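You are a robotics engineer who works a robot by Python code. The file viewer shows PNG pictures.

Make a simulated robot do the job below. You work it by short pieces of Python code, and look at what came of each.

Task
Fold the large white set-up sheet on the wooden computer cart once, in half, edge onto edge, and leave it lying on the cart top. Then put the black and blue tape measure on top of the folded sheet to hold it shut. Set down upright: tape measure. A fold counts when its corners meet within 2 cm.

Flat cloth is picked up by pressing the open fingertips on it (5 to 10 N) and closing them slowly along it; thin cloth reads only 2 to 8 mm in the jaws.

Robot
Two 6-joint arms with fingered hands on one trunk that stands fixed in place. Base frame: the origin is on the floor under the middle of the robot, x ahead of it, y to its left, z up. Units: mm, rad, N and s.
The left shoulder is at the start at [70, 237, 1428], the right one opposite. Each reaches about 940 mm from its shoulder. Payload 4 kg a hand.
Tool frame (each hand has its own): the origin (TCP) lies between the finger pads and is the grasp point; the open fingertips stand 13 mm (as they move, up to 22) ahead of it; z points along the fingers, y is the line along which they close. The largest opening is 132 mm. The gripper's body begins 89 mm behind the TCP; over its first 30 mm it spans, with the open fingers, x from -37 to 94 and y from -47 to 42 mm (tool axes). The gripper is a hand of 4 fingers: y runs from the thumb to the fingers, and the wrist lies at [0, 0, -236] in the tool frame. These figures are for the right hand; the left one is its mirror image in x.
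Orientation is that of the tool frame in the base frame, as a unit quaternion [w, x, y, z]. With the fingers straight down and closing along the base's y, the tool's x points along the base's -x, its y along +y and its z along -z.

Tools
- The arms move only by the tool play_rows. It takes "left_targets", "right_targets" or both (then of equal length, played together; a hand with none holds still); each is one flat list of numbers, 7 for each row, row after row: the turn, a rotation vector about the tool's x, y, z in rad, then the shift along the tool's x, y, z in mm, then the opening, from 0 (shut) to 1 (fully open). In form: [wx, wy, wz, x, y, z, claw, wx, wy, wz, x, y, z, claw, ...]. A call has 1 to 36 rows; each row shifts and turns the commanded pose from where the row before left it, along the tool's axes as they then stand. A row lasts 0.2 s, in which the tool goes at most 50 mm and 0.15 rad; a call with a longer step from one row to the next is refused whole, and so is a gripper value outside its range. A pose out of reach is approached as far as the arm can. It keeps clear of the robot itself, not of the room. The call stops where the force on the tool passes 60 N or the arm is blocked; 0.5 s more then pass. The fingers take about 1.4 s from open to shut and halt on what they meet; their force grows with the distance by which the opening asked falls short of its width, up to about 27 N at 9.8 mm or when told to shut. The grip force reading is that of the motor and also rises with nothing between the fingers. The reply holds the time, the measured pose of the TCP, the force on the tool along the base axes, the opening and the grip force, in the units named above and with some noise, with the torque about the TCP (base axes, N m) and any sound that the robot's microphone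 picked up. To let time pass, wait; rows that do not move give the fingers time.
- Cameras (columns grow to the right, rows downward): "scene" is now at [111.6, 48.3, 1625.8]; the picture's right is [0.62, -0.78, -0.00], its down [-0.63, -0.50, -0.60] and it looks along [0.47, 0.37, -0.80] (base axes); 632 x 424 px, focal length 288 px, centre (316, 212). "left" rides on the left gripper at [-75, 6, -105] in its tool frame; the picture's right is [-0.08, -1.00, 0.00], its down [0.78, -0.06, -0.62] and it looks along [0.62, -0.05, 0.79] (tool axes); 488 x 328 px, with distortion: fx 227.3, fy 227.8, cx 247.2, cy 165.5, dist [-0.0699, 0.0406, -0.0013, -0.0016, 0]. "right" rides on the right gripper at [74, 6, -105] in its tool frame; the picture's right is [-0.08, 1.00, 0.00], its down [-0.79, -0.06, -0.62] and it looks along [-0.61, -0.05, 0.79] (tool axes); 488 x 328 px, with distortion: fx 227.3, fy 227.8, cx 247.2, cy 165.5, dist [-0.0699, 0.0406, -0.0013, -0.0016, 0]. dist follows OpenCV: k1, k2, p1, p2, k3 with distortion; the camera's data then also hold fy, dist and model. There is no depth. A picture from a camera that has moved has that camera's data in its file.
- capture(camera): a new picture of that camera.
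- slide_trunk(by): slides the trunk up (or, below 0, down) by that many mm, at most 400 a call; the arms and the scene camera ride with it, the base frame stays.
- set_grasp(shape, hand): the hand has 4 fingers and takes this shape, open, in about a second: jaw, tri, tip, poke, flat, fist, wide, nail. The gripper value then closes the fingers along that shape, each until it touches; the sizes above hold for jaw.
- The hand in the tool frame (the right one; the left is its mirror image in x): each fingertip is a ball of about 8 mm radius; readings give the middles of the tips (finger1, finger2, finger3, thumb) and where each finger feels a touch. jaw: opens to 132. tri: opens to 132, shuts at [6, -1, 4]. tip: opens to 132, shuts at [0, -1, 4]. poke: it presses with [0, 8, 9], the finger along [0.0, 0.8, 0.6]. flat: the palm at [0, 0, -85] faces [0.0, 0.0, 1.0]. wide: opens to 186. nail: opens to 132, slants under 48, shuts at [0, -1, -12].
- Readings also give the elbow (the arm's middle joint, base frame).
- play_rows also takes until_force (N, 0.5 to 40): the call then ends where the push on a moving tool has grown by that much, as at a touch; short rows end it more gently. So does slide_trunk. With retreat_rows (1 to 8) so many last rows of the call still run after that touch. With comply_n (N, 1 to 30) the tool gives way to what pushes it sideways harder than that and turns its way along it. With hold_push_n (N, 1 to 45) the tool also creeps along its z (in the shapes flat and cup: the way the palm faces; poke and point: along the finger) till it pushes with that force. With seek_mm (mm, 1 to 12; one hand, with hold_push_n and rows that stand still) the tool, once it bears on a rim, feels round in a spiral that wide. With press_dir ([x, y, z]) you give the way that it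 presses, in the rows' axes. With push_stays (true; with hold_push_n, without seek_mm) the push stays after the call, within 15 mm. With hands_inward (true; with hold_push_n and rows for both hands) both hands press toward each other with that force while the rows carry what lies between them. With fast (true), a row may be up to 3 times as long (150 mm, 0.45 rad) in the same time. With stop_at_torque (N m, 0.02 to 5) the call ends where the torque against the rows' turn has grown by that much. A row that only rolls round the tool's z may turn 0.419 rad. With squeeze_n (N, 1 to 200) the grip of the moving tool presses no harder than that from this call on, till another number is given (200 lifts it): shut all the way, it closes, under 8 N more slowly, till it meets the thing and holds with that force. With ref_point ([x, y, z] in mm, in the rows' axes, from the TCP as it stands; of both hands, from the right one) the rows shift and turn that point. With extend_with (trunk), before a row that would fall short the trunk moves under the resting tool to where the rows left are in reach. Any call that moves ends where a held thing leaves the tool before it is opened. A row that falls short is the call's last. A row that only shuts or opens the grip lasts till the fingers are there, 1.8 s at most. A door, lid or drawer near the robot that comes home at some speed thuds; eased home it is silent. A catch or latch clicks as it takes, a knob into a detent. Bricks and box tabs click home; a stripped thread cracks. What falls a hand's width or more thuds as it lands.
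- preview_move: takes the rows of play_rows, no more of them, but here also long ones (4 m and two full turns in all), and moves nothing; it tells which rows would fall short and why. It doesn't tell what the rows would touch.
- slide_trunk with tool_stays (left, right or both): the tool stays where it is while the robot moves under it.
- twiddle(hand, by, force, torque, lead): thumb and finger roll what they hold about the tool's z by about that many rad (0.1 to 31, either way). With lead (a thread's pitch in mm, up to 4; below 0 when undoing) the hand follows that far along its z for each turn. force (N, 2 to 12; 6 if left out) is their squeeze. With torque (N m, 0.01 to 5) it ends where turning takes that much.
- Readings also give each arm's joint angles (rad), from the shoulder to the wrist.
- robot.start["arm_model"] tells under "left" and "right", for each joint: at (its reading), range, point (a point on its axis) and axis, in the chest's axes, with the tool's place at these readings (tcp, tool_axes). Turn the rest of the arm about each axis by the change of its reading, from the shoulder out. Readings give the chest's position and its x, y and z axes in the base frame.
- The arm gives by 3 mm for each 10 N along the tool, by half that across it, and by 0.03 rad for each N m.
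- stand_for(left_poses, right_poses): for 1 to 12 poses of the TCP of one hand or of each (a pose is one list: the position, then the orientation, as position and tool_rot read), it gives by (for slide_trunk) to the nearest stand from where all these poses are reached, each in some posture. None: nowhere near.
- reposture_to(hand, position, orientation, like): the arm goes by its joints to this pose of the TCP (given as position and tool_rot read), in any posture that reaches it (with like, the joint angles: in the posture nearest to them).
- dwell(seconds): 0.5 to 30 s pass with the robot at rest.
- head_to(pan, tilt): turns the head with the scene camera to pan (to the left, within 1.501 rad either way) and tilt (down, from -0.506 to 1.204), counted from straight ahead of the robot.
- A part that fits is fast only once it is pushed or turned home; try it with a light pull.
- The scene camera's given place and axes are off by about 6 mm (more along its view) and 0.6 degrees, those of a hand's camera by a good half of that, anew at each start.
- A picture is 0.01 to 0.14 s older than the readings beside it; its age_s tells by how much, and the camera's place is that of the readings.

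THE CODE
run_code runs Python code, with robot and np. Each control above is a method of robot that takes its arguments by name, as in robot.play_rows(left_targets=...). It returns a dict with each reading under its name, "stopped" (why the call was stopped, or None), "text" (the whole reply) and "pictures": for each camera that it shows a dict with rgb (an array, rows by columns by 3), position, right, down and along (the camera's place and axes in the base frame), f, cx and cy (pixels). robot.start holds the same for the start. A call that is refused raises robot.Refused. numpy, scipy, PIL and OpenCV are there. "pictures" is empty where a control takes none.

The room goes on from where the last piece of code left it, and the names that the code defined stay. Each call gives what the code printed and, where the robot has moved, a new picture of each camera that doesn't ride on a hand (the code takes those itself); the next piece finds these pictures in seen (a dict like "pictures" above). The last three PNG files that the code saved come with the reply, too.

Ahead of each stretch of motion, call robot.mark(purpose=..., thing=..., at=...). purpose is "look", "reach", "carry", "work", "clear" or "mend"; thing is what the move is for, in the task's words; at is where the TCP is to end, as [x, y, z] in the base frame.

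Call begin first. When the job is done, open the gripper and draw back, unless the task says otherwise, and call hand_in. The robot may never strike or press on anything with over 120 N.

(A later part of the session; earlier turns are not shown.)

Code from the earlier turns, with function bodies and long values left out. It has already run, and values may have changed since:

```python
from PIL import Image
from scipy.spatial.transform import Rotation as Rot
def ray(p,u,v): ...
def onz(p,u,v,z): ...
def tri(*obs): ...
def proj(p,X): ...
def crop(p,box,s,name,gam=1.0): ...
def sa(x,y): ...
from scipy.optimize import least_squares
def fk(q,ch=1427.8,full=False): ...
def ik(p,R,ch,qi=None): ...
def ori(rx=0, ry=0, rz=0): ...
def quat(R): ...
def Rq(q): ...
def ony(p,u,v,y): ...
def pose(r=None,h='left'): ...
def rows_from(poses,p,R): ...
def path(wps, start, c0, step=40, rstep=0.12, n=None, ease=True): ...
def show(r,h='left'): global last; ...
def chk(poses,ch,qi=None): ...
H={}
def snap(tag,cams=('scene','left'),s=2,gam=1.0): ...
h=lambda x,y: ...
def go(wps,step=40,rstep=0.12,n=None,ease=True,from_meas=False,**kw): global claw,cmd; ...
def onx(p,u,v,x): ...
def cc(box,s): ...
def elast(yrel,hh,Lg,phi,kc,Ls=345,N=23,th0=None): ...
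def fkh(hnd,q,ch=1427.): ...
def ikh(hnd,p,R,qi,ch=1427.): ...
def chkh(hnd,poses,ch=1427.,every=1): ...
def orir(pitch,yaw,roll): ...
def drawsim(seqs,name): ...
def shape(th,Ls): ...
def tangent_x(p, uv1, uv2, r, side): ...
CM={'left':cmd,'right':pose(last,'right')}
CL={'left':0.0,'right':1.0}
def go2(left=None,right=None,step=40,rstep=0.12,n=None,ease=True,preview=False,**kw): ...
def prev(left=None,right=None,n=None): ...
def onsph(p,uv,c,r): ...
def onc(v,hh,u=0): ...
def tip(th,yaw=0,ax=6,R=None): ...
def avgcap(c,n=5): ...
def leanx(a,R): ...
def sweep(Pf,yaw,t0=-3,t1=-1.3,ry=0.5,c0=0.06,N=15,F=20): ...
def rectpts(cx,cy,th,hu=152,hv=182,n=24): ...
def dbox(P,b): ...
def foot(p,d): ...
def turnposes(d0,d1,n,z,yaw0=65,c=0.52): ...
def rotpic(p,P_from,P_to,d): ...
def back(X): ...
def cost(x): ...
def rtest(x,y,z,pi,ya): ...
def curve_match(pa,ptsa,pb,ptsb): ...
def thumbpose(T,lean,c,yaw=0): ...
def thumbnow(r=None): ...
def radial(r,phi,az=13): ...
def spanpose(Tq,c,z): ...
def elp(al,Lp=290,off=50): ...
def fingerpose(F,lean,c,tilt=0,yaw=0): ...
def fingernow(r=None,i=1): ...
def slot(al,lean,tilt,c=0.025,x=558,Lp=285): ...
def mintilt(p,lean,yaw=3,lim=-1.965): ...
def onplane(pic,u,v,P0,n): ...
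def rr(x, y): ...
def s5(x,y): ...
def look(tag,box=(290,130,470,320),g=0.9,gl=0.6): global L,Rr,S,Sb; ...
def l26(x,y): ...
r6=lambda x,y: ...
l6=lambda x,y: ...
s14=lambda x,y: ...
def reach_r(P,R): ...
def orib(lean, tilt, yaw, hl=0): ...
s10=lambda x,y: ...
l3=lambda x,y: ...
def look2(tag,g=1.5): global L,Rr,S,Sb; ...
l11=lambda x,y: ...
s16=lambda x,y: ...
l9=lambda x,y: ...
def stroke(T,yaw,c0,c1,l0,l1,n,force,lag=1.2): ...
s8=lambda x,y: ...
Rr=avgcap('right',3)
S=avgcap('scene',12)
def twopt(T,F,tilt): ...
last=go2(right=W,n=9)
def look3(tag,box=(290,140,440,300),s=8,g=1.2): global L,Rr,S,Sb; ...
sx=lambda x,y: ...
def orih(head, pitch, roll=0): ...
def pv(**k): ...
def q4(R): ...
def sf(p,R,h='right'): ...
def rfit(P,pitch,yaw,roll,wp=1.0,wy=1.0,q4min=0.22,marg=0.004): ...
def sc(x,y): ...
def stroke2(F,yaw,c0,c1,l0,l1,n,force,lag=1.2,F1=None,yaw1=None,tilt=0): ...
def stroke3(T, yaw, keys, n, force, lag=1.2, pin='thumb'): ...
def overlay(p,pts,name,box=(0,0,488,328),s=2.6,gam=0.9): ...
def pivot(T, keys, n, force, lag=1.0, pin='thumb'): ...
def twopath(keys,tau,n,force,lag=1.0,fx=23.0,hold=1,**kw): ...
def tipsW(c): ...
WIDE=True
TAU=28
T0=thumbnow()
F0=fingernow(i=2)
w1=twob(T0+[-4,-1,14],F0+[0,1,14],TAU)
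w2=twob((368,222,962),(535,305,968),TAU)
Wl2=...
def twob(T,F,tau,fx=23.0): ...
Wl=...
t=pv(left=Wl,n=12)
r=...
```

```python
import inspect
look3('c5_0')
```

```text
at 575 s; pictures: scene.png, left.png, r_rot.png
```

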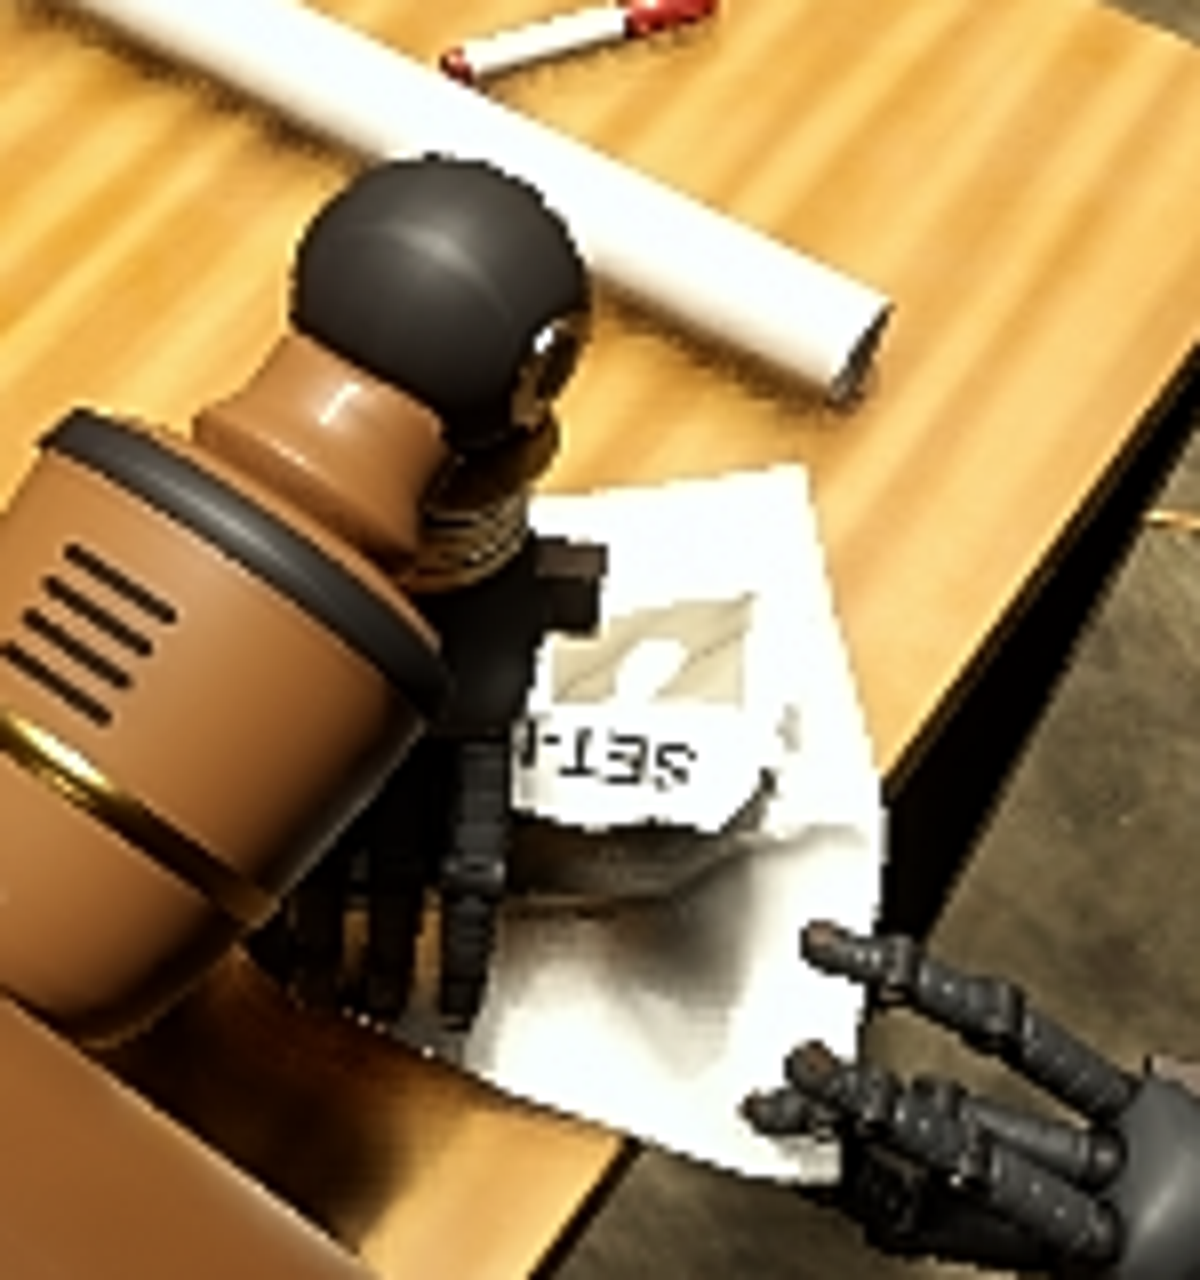

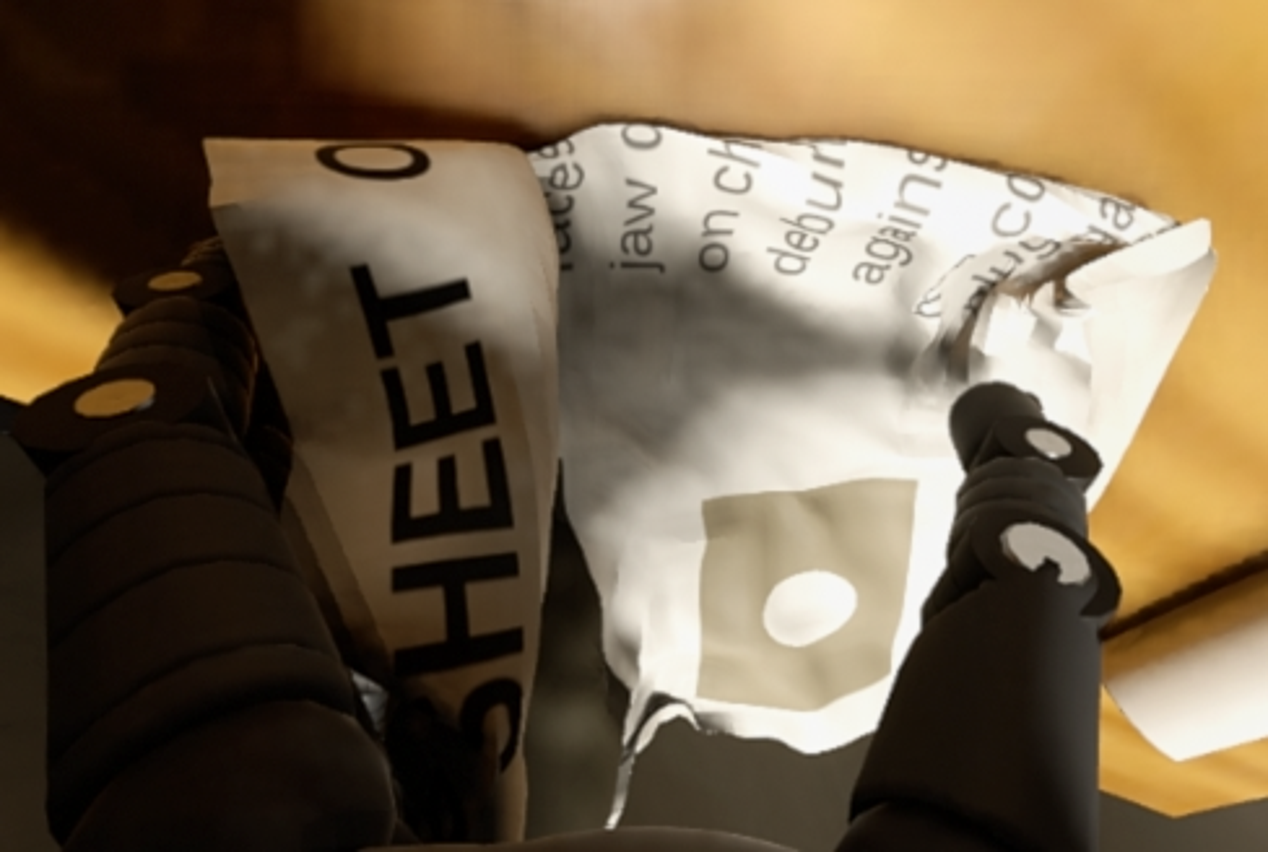

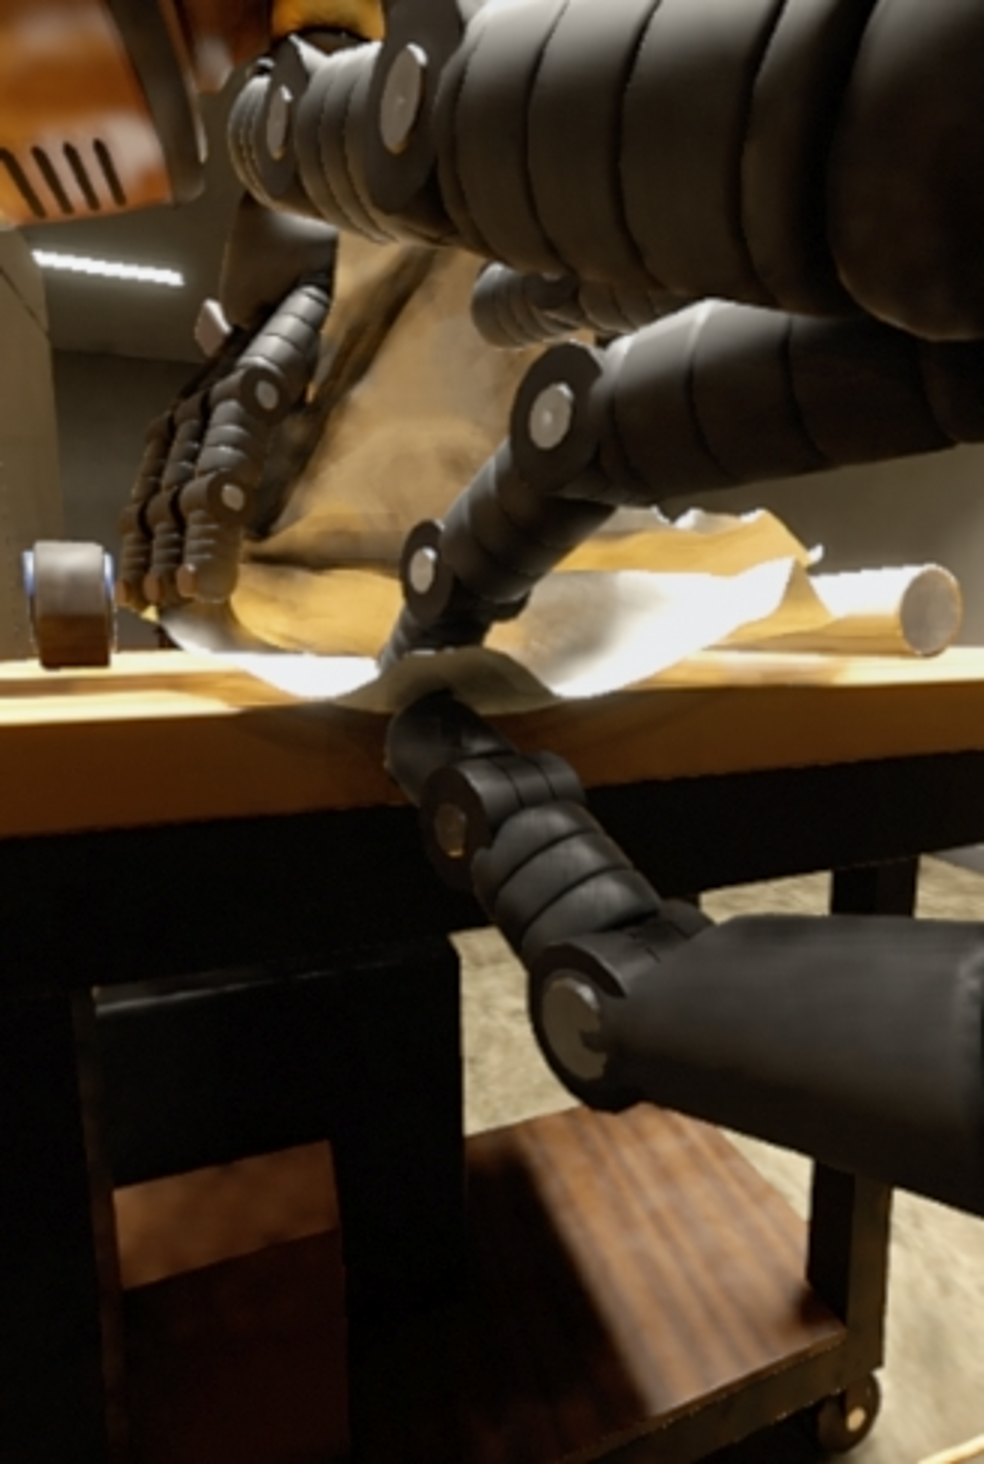

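```python
w=twob((545,291,925.0),(416,216.5,923.5),0,0);print(w[0].round(1),w[2])
robot.mark(purpose='reach',thing='set-up sheet',at=[float(v) for v in w[0]])
print(pv(left=[w]))
last=go2(left=[w],n=5,until_force=12)
print(last['text'][:700]); print(thumbnow(),[fingernow(i=i) for i in range(3)])
look3('c5_1')
```

```text
[480.6 253.8 928.4] 0.7087323994837166
OK
t 576.4 stopped None
  position [481.0, 252.2, 929.6]
  tool_rot [-0.006, 0.868, -0.496, 0.004]
  wrist_force [-0.2, 0.6, 3.8]
  wrist_torque [0.08, -0.16, 0.04]
  finger_gap 131.1
  grip_force 0.0
  fingertips [[-23.1, 74.9, 5.1], [0.2, 75.0, 5.0], [23.3, 74.5, 5.0], [-0.5, -77.0, 2.6]]
  joint angles [0.131, 0.049, 0.0, 1.796, 0.044, -1.915, -2.601]
  chest [1.0, 0.0, 1427.8]
  > left joints allow a turn about the tool's z of: [0.349, -5.585]
t: 576.4
left_position: [481.0, 252.2, 929.6]
left_tool_rot: [-0.006, 0.868, -0.496, 0.004]
left_wrist_force: [-0.2, 0.6, 3.8]
left_wrist_torque: [0.08, -0.16, 0.04]
left_finger_gap: 131.1
left_grip_force: 0.0
left_shape: wide
left_fingertips: [[-23.1, 74.9, 5.1], [0.2, 75.0, 5.0], [23.3, 74.5, 5.0], [-0.5, -77.0, 2.6]]
left_joint angles: [0.131, 0.049, 0.0, 1.796, 0.044, -1.915, -2.601]
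left_elbow: [148.5, 254.8, 1077.0]
right_position: [462.3, 89.3, 917.1]
right_tool_rot: [-0.115, -0.121, 0.729, 0.664]
right_wrist_force: [0.2, 0.3, 0.7]
right_wrist_torque: [0.0, -0.01, -0.01]
right_finger_gap: 0.0
right_grip_force: 14.1
right_shape: tip
right_fingertips: [[22.4, 86.6, 0.4], [0.1, 7.1, 8.1]
[547.11 291.74 928.11] [array([404.82, 234.11, 923.4 ]), array([416.56, 213.99, 923.52]), array([428.72, 194.34, 923.55])]
at 577 s; pictures: scene, scene.png, left.png, r_rot.png
```

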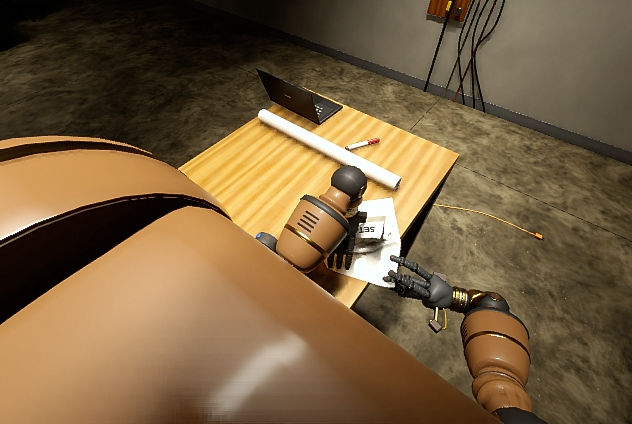

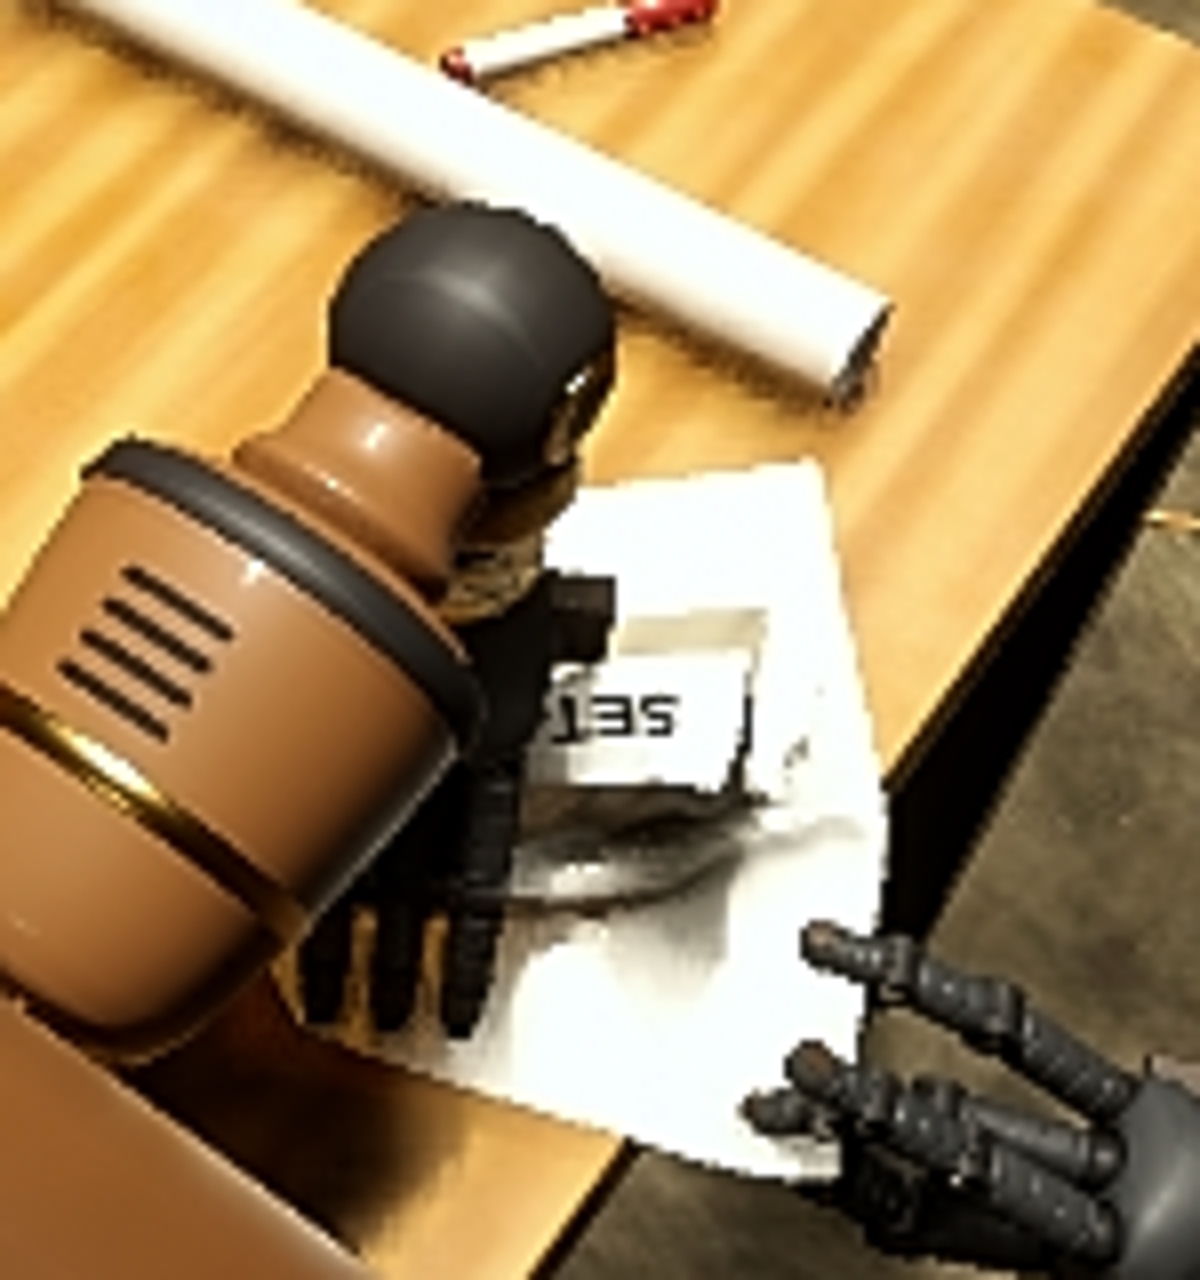

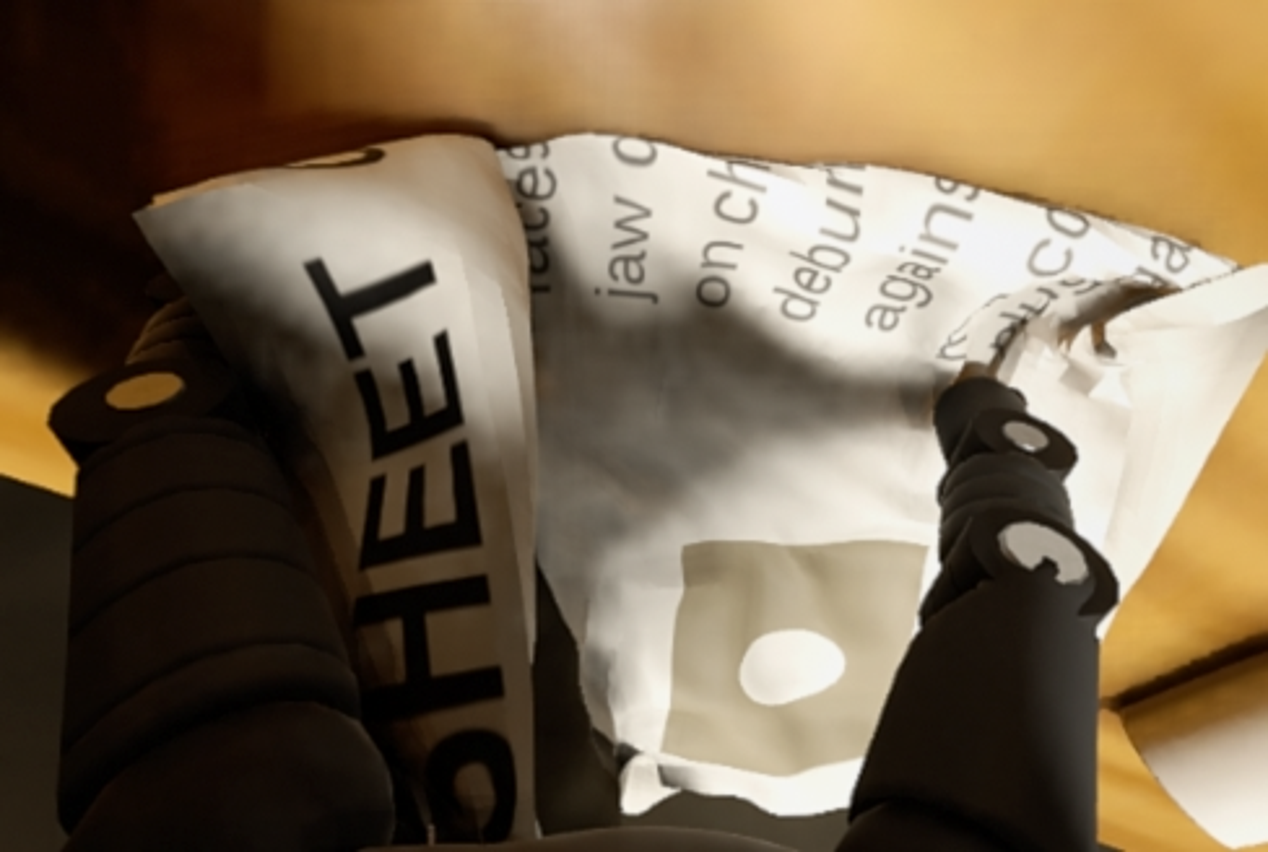

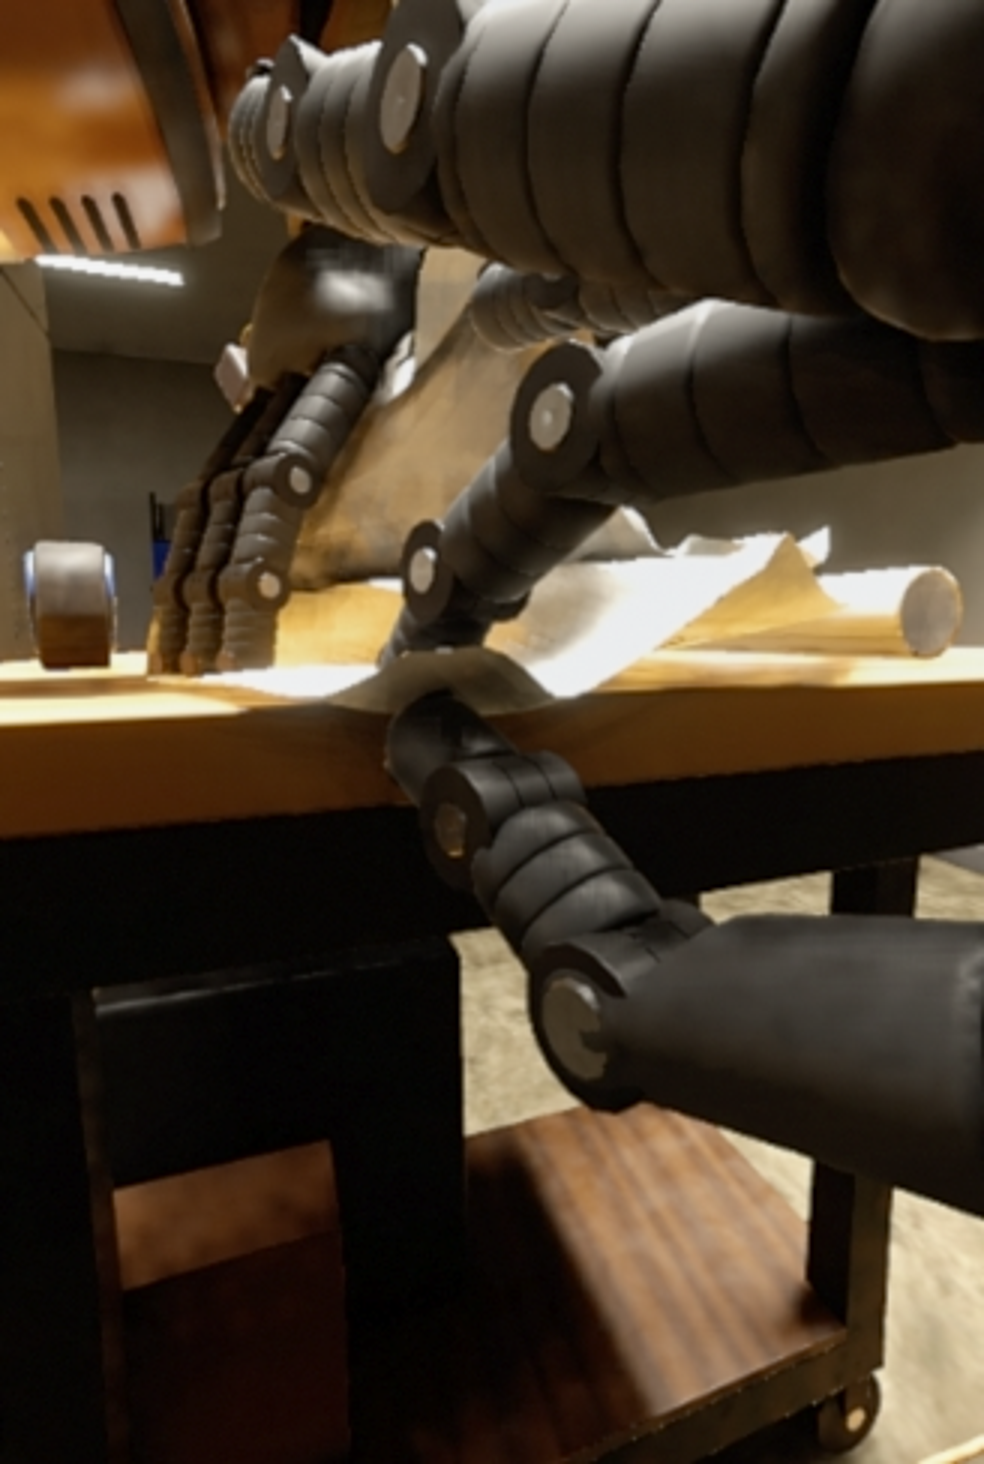

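```python
CM['left']=pose(last,'left')
T0=(547,291.7,926.8)
keys=[(T0,(416.5,214,923.8)),(T0,(392,201,923.8))]
w=twob(*keys[-1],0,0);print(w[0].round(1),w[2])
robot.mark(purpose='work',thing='set-up sheet',at=[float(v) for v in w[0]])
r0=robot.play_rows(left_targets=[0,0,0,0,0,0,CL['left']]*3,hold_push_n=16);show(r0,'left');CM['left']=pose(r0,'left')
last=twopath(keys,0,9,16,fx=0)
print(thumbnow(),[fingernow(i=i) for i in range(3)])
look3('c5_2')
```

```text
[469.8 246.5 921.9] 0.8738682746858489
t 577.6 stopped None
  position [482.0, 253.6, 927.6]
  tool_rot [-0.002, 0.868, -0.496, 0.003]
  wrist_force [1.1, 1.6, 12.9]
  wrist_torque [-0.14, 0.16, 0.01]
  finger_gap 133.3
  grip_force 0.1
  fingertips [[-23.1, 74.9, 5.1], [0.2, 75.0, 5.0], [22.7, 74.6, 5.5], [0.6, -76.0, 2.7]]
  joint angles [0.136, 0.056, 0.0, 1.782, 0.059, -1.911, -2.595]
  chest [-0.7, -0.5, 1427.3]
  > left_touch: [[-23.0, 75.5, 11.4], -, -, -]
  > left joints allow a turn about the tool's z of: [0.349, -5.585]
t 580.5 stopped None
  position [470.3, 246.5, 919.5]
  tool_rot [-0.001, 0.867, -0.498, -0.002]
  wrist_force [0.8, -0.6, 15.9]
  wrist_torque [-0.23, 0.47, 0.15]
  finger_gap 160.6
  grip_force 1.1
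  fingertips [[-23.3, 87.2, -3.3], [-0.5, 87.6, -3.5], [23.7, 87.5, -4.0], [-0.2, -91.0, -6.1]]
  joint angles [0.103, 0.031, 0.0, 1.796, 0.03, -1.904, -2.608]
  chest [-1.1, -1.5, 1427.1]
  > left_touch: [[-23.3, 87.0, 4.1], [0.0, 88.5, 4.0], -, -]
  > left joints allow a turn about the tool's z of: [0.349, -5.585]
[548.82 292.5  925.58] [array([383.25, 222.68, 922.93]), array([394.39, 202.78, 923.02]), array([406.67, 181.93, 923.42])]
at 581 s; pictures: scene, scene.png, left.png, r_rot.png
```

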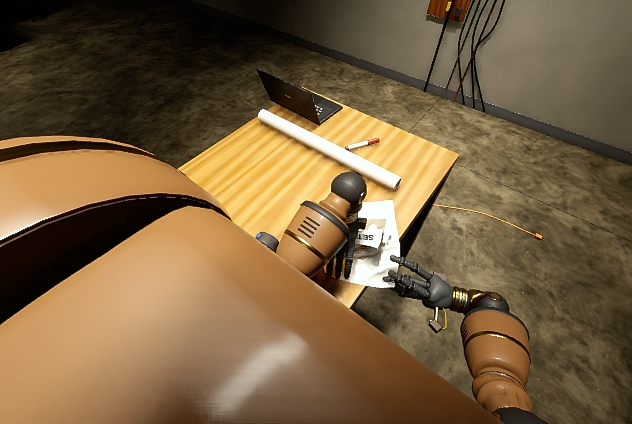

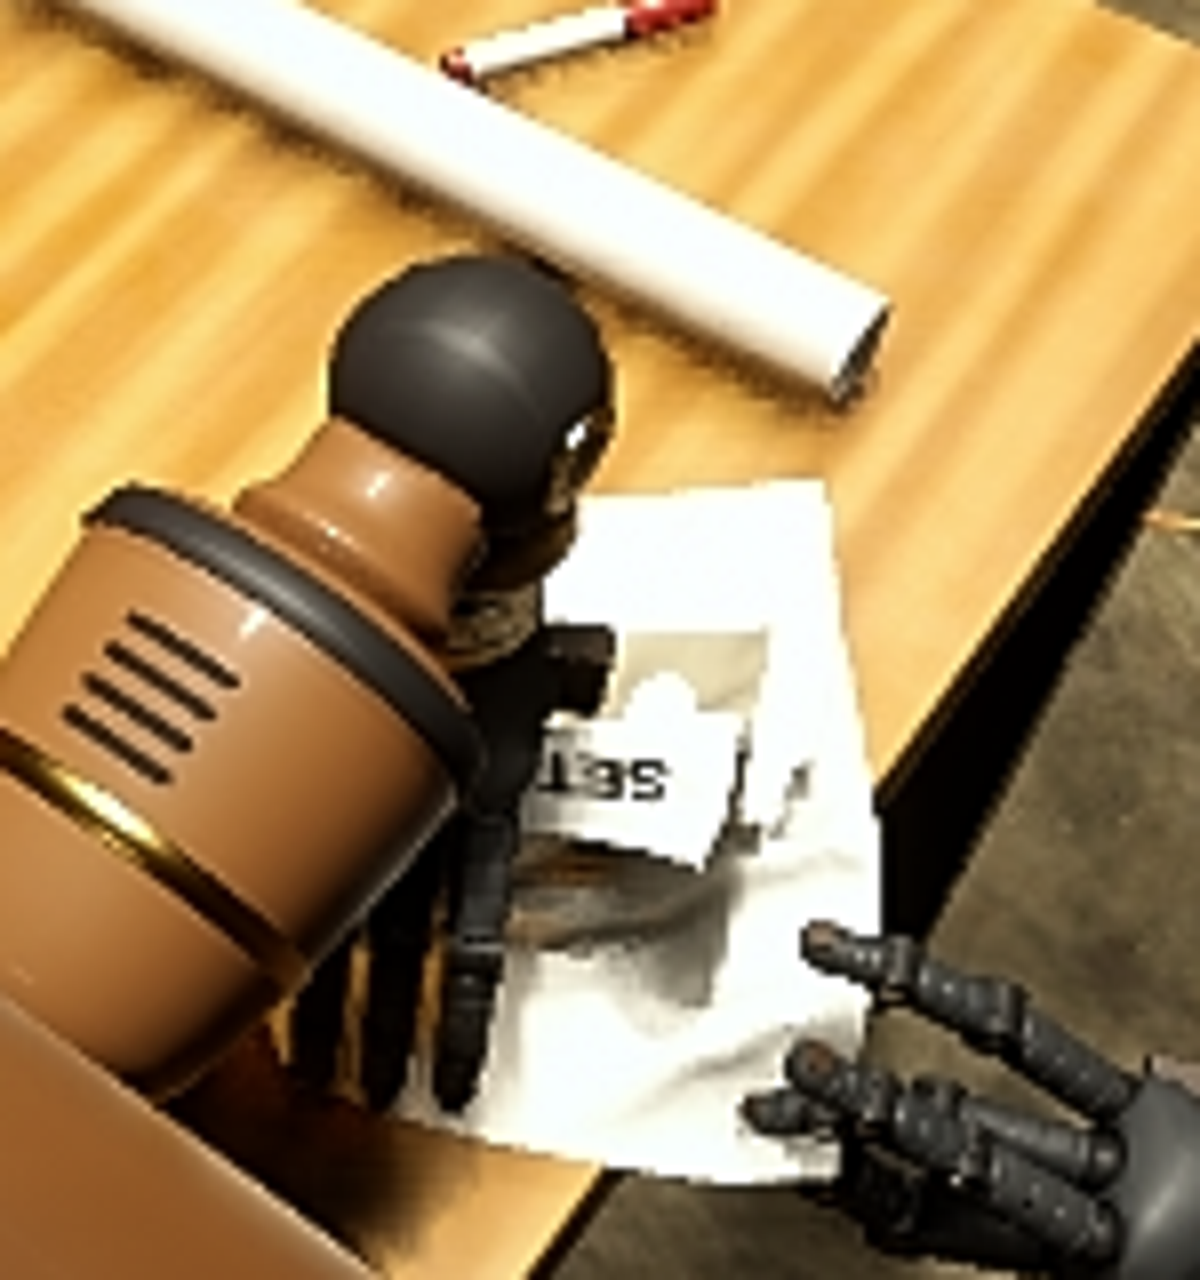

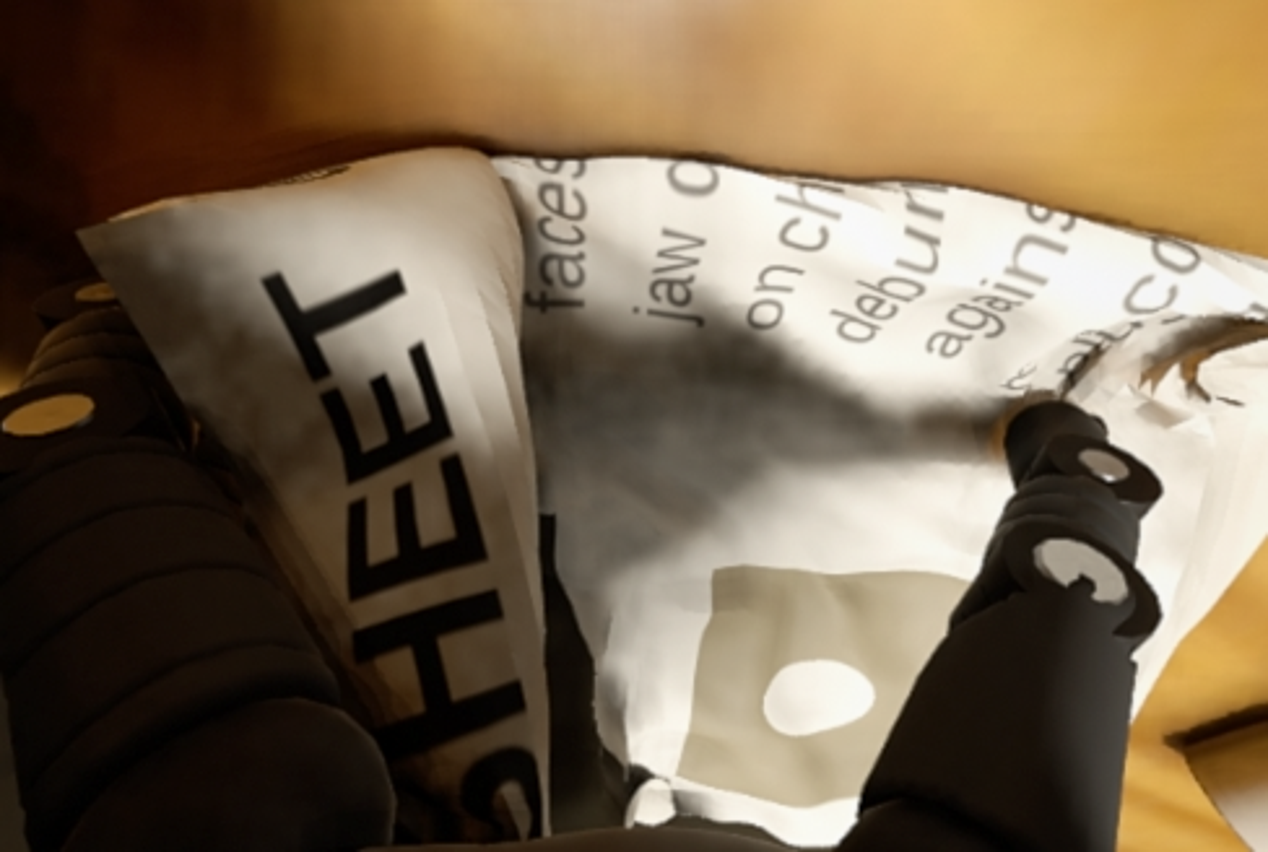

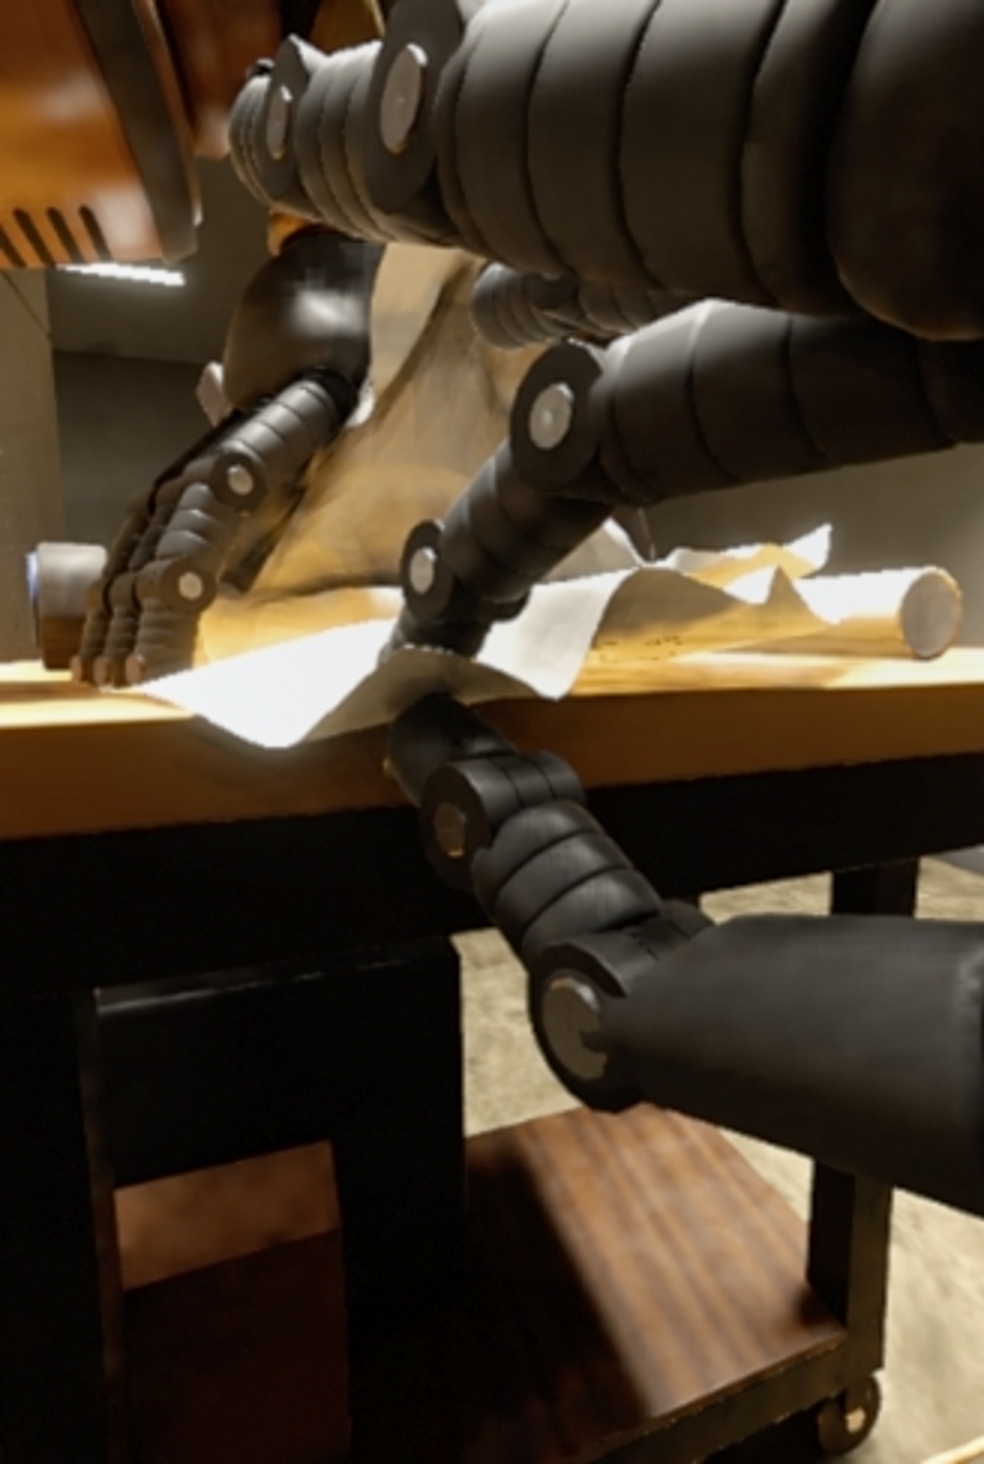

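```python
crop(S,(315,245,400,295),14,'a.png',0.6)
a=(255*(Rr['rgb']/255.)**0.7).astype(np.uint8)
im=Image.fromarray(a).rotate(90,expand=True).crop((0,150,220,270)).resize((220*6,120*6),Image.BICUBIC);
a=(255*(H['c5_1r']['rgb']/255.)**0.7).astype(np.uint8)
im2=Image.fromarray(a).rotate(90,expand=True).crop((0,150,220,270)).resize((220*6,120*6),Image.BICUBIC)
c=Image.new('RGB',(1320,1440));c.paste(im2,(0,0));c.paste(im,(0,720));c.save('b.png')
```

```text
at 581 s; pictures: a.png, b.png
```

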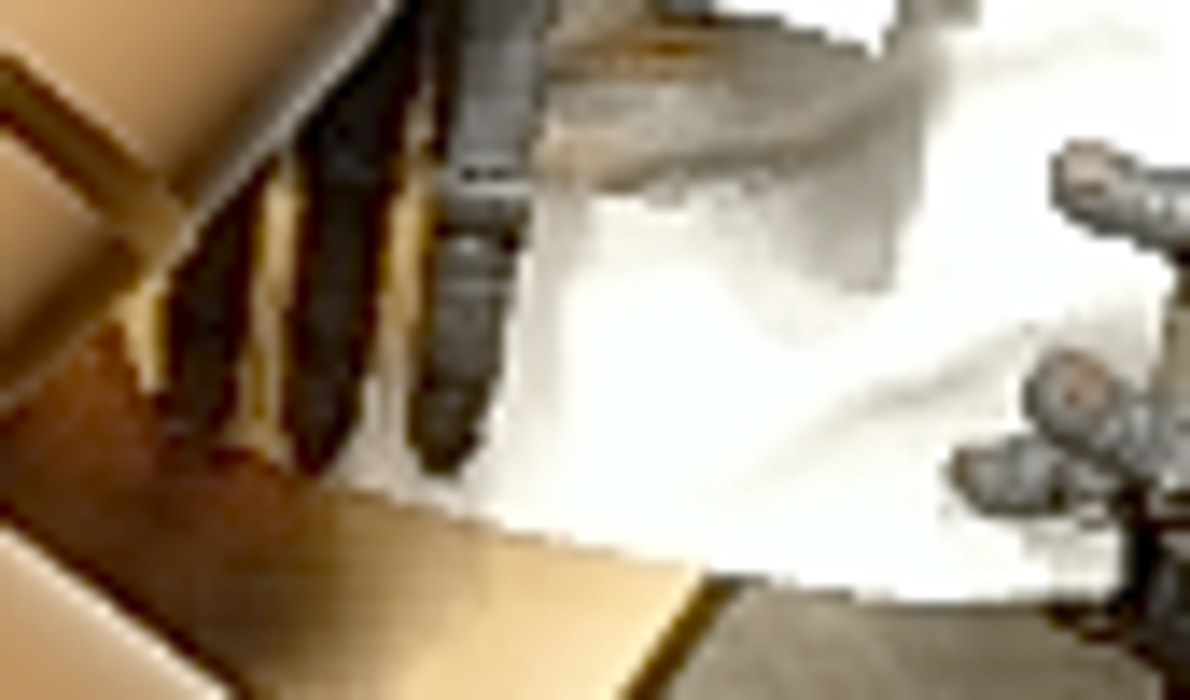

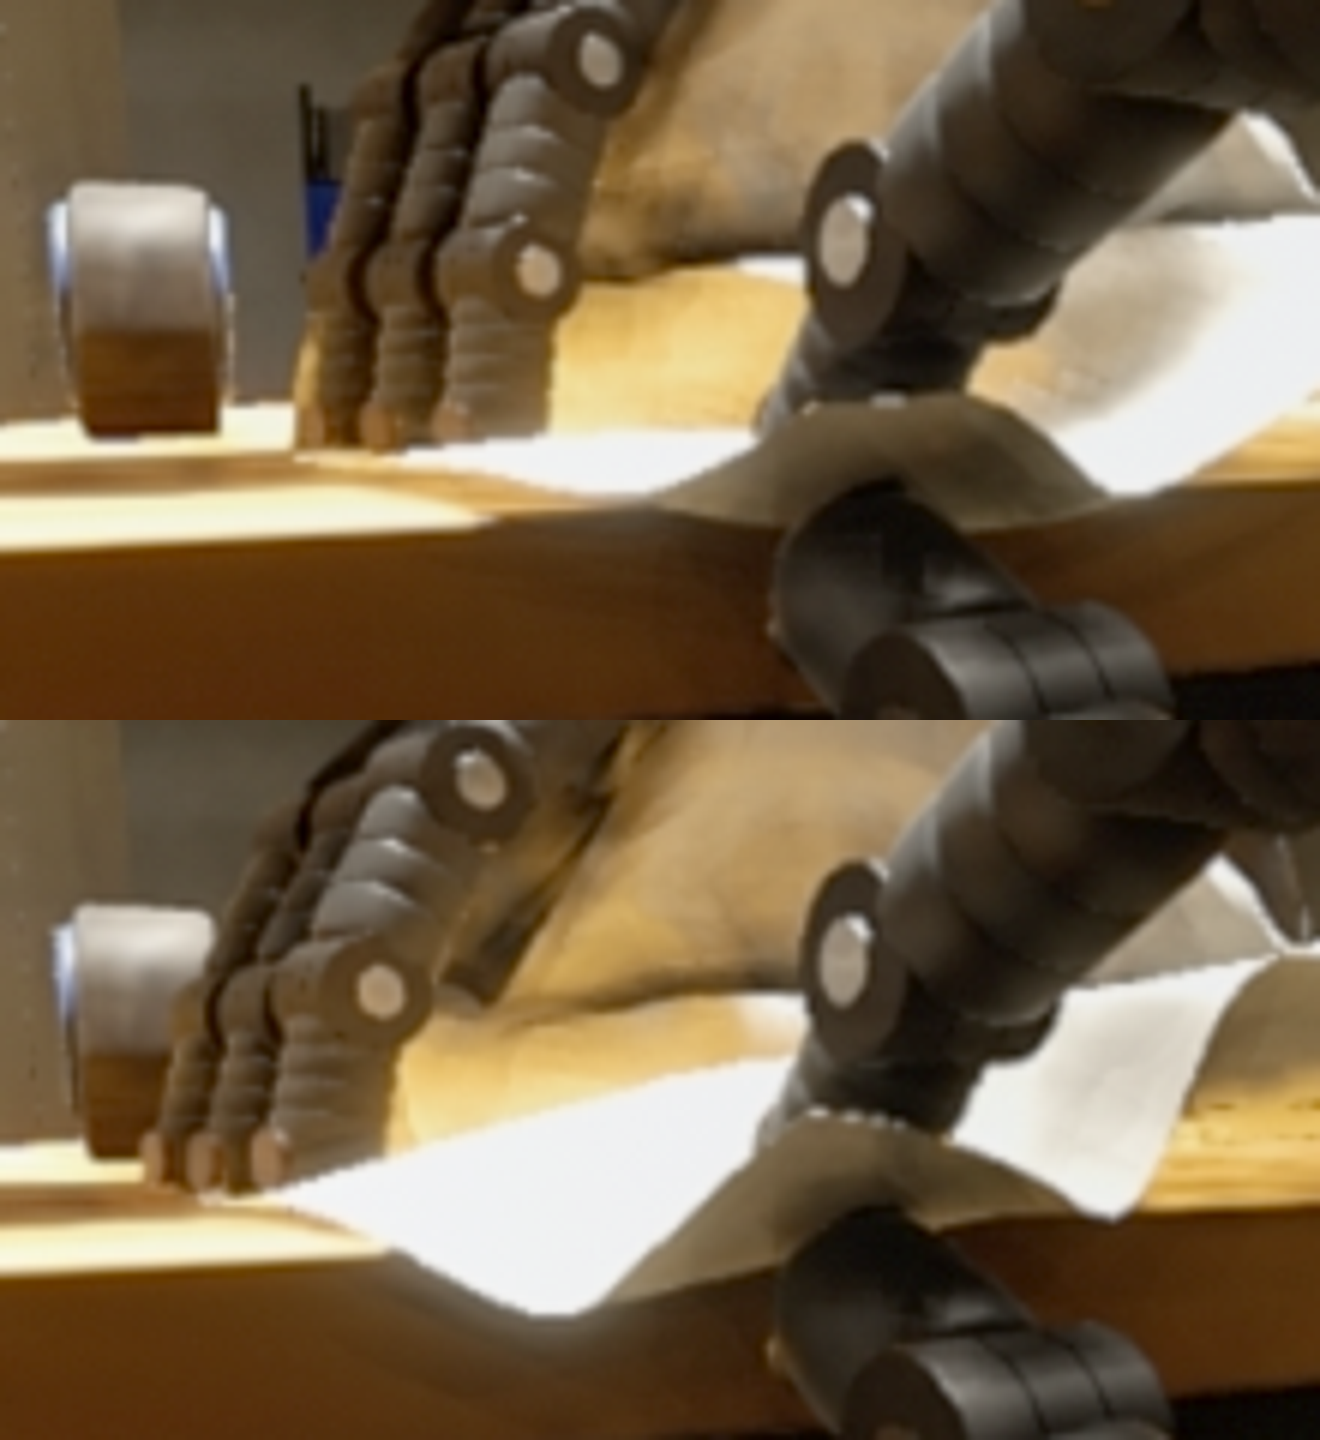

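```python
u=np.array([0.867,0.499,0]);v=np.array([-0.499,0.867,0])
P=CM['right'][0]-v*17
print(CM['right'][0],P, rfit(P,5,19,-90))
w=(P,orir(5,19,-90),0.0)
print(pv(right=[w]))
robot.mark(purpose='work',thing='set-up sheet',at=[float(x) for x in P])
last=go2(right=[w],n=5)
show(last,'left')
look3('c5_3')
```

```text
[464.  90. 917.] [472.48  75.26 917.  ] (array([ 5., 19.]), array([ 0.51, -0.13,  0.  ,  0.54,  1.26, -1.7 , -2.1 ]), np.float64(0.0), array([0., 0., 0., 0.]))
OK
t 581.9 stopped None
  position [467.2, 80.2, 918.5]
  tool_rot [-0.116, -0.122, 0.727, 0.666]
  wrist_force [-5.8, 9.3, -0.6]
  wrist_torque [0.0, 0.04, 0.05]
  finger_gap 0.0
  grip_force 14.1
  fingertips [[22.4, 86.6, 0.4], [0.1, 7.1, 8.1], [-23.0, 77.6, 2.7], [-0.1, -6.4, 3.5]]
  joint angles [0.497, -0.143, 0.0, 0.557, 1.253, -1.702, -2.089]
  chest [-1.0, 0.4, 1426.3]
  > left_touch: [[-23.1, 87.5, 4.8], [0.0, 87.0, 4.5], -, -]
  > right joints allow a turn about the tool's z of: [5.061, -0.873]
t 581.9 stopped None
  position [471.2, 245.7, 918.9]
  tool_rot [0.004, 0.871, -0.49, -0.001]
  wrist_force [3.7, -6.3, 15.8]
  wrist_torque [-0.27, 0.42, 0.81]
  finger_gap 159.0
  grip_force 1.2
  fingertips [[-23.3, 87.2, -3.3], [0.8, 86.6, -3.3], [23.3, 87.5, -3.0], [0.4, -90.9, -6.8]]
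  joint angles [0.108, 0.03, 0.0, 1.791, 0.037, -1.904, -2.587]
  chest [-1.0, 0.4, 1426.3]
  > left_touch: [[-23.1, 87.5, 4.8], [0.0, 87.0, 4.5], -, -]
  > right joints allow a turn about the tool's z of: [5.061, -0.873]
at 582 s; pictures: scene, scene.png, left.png, r_rot.png
```

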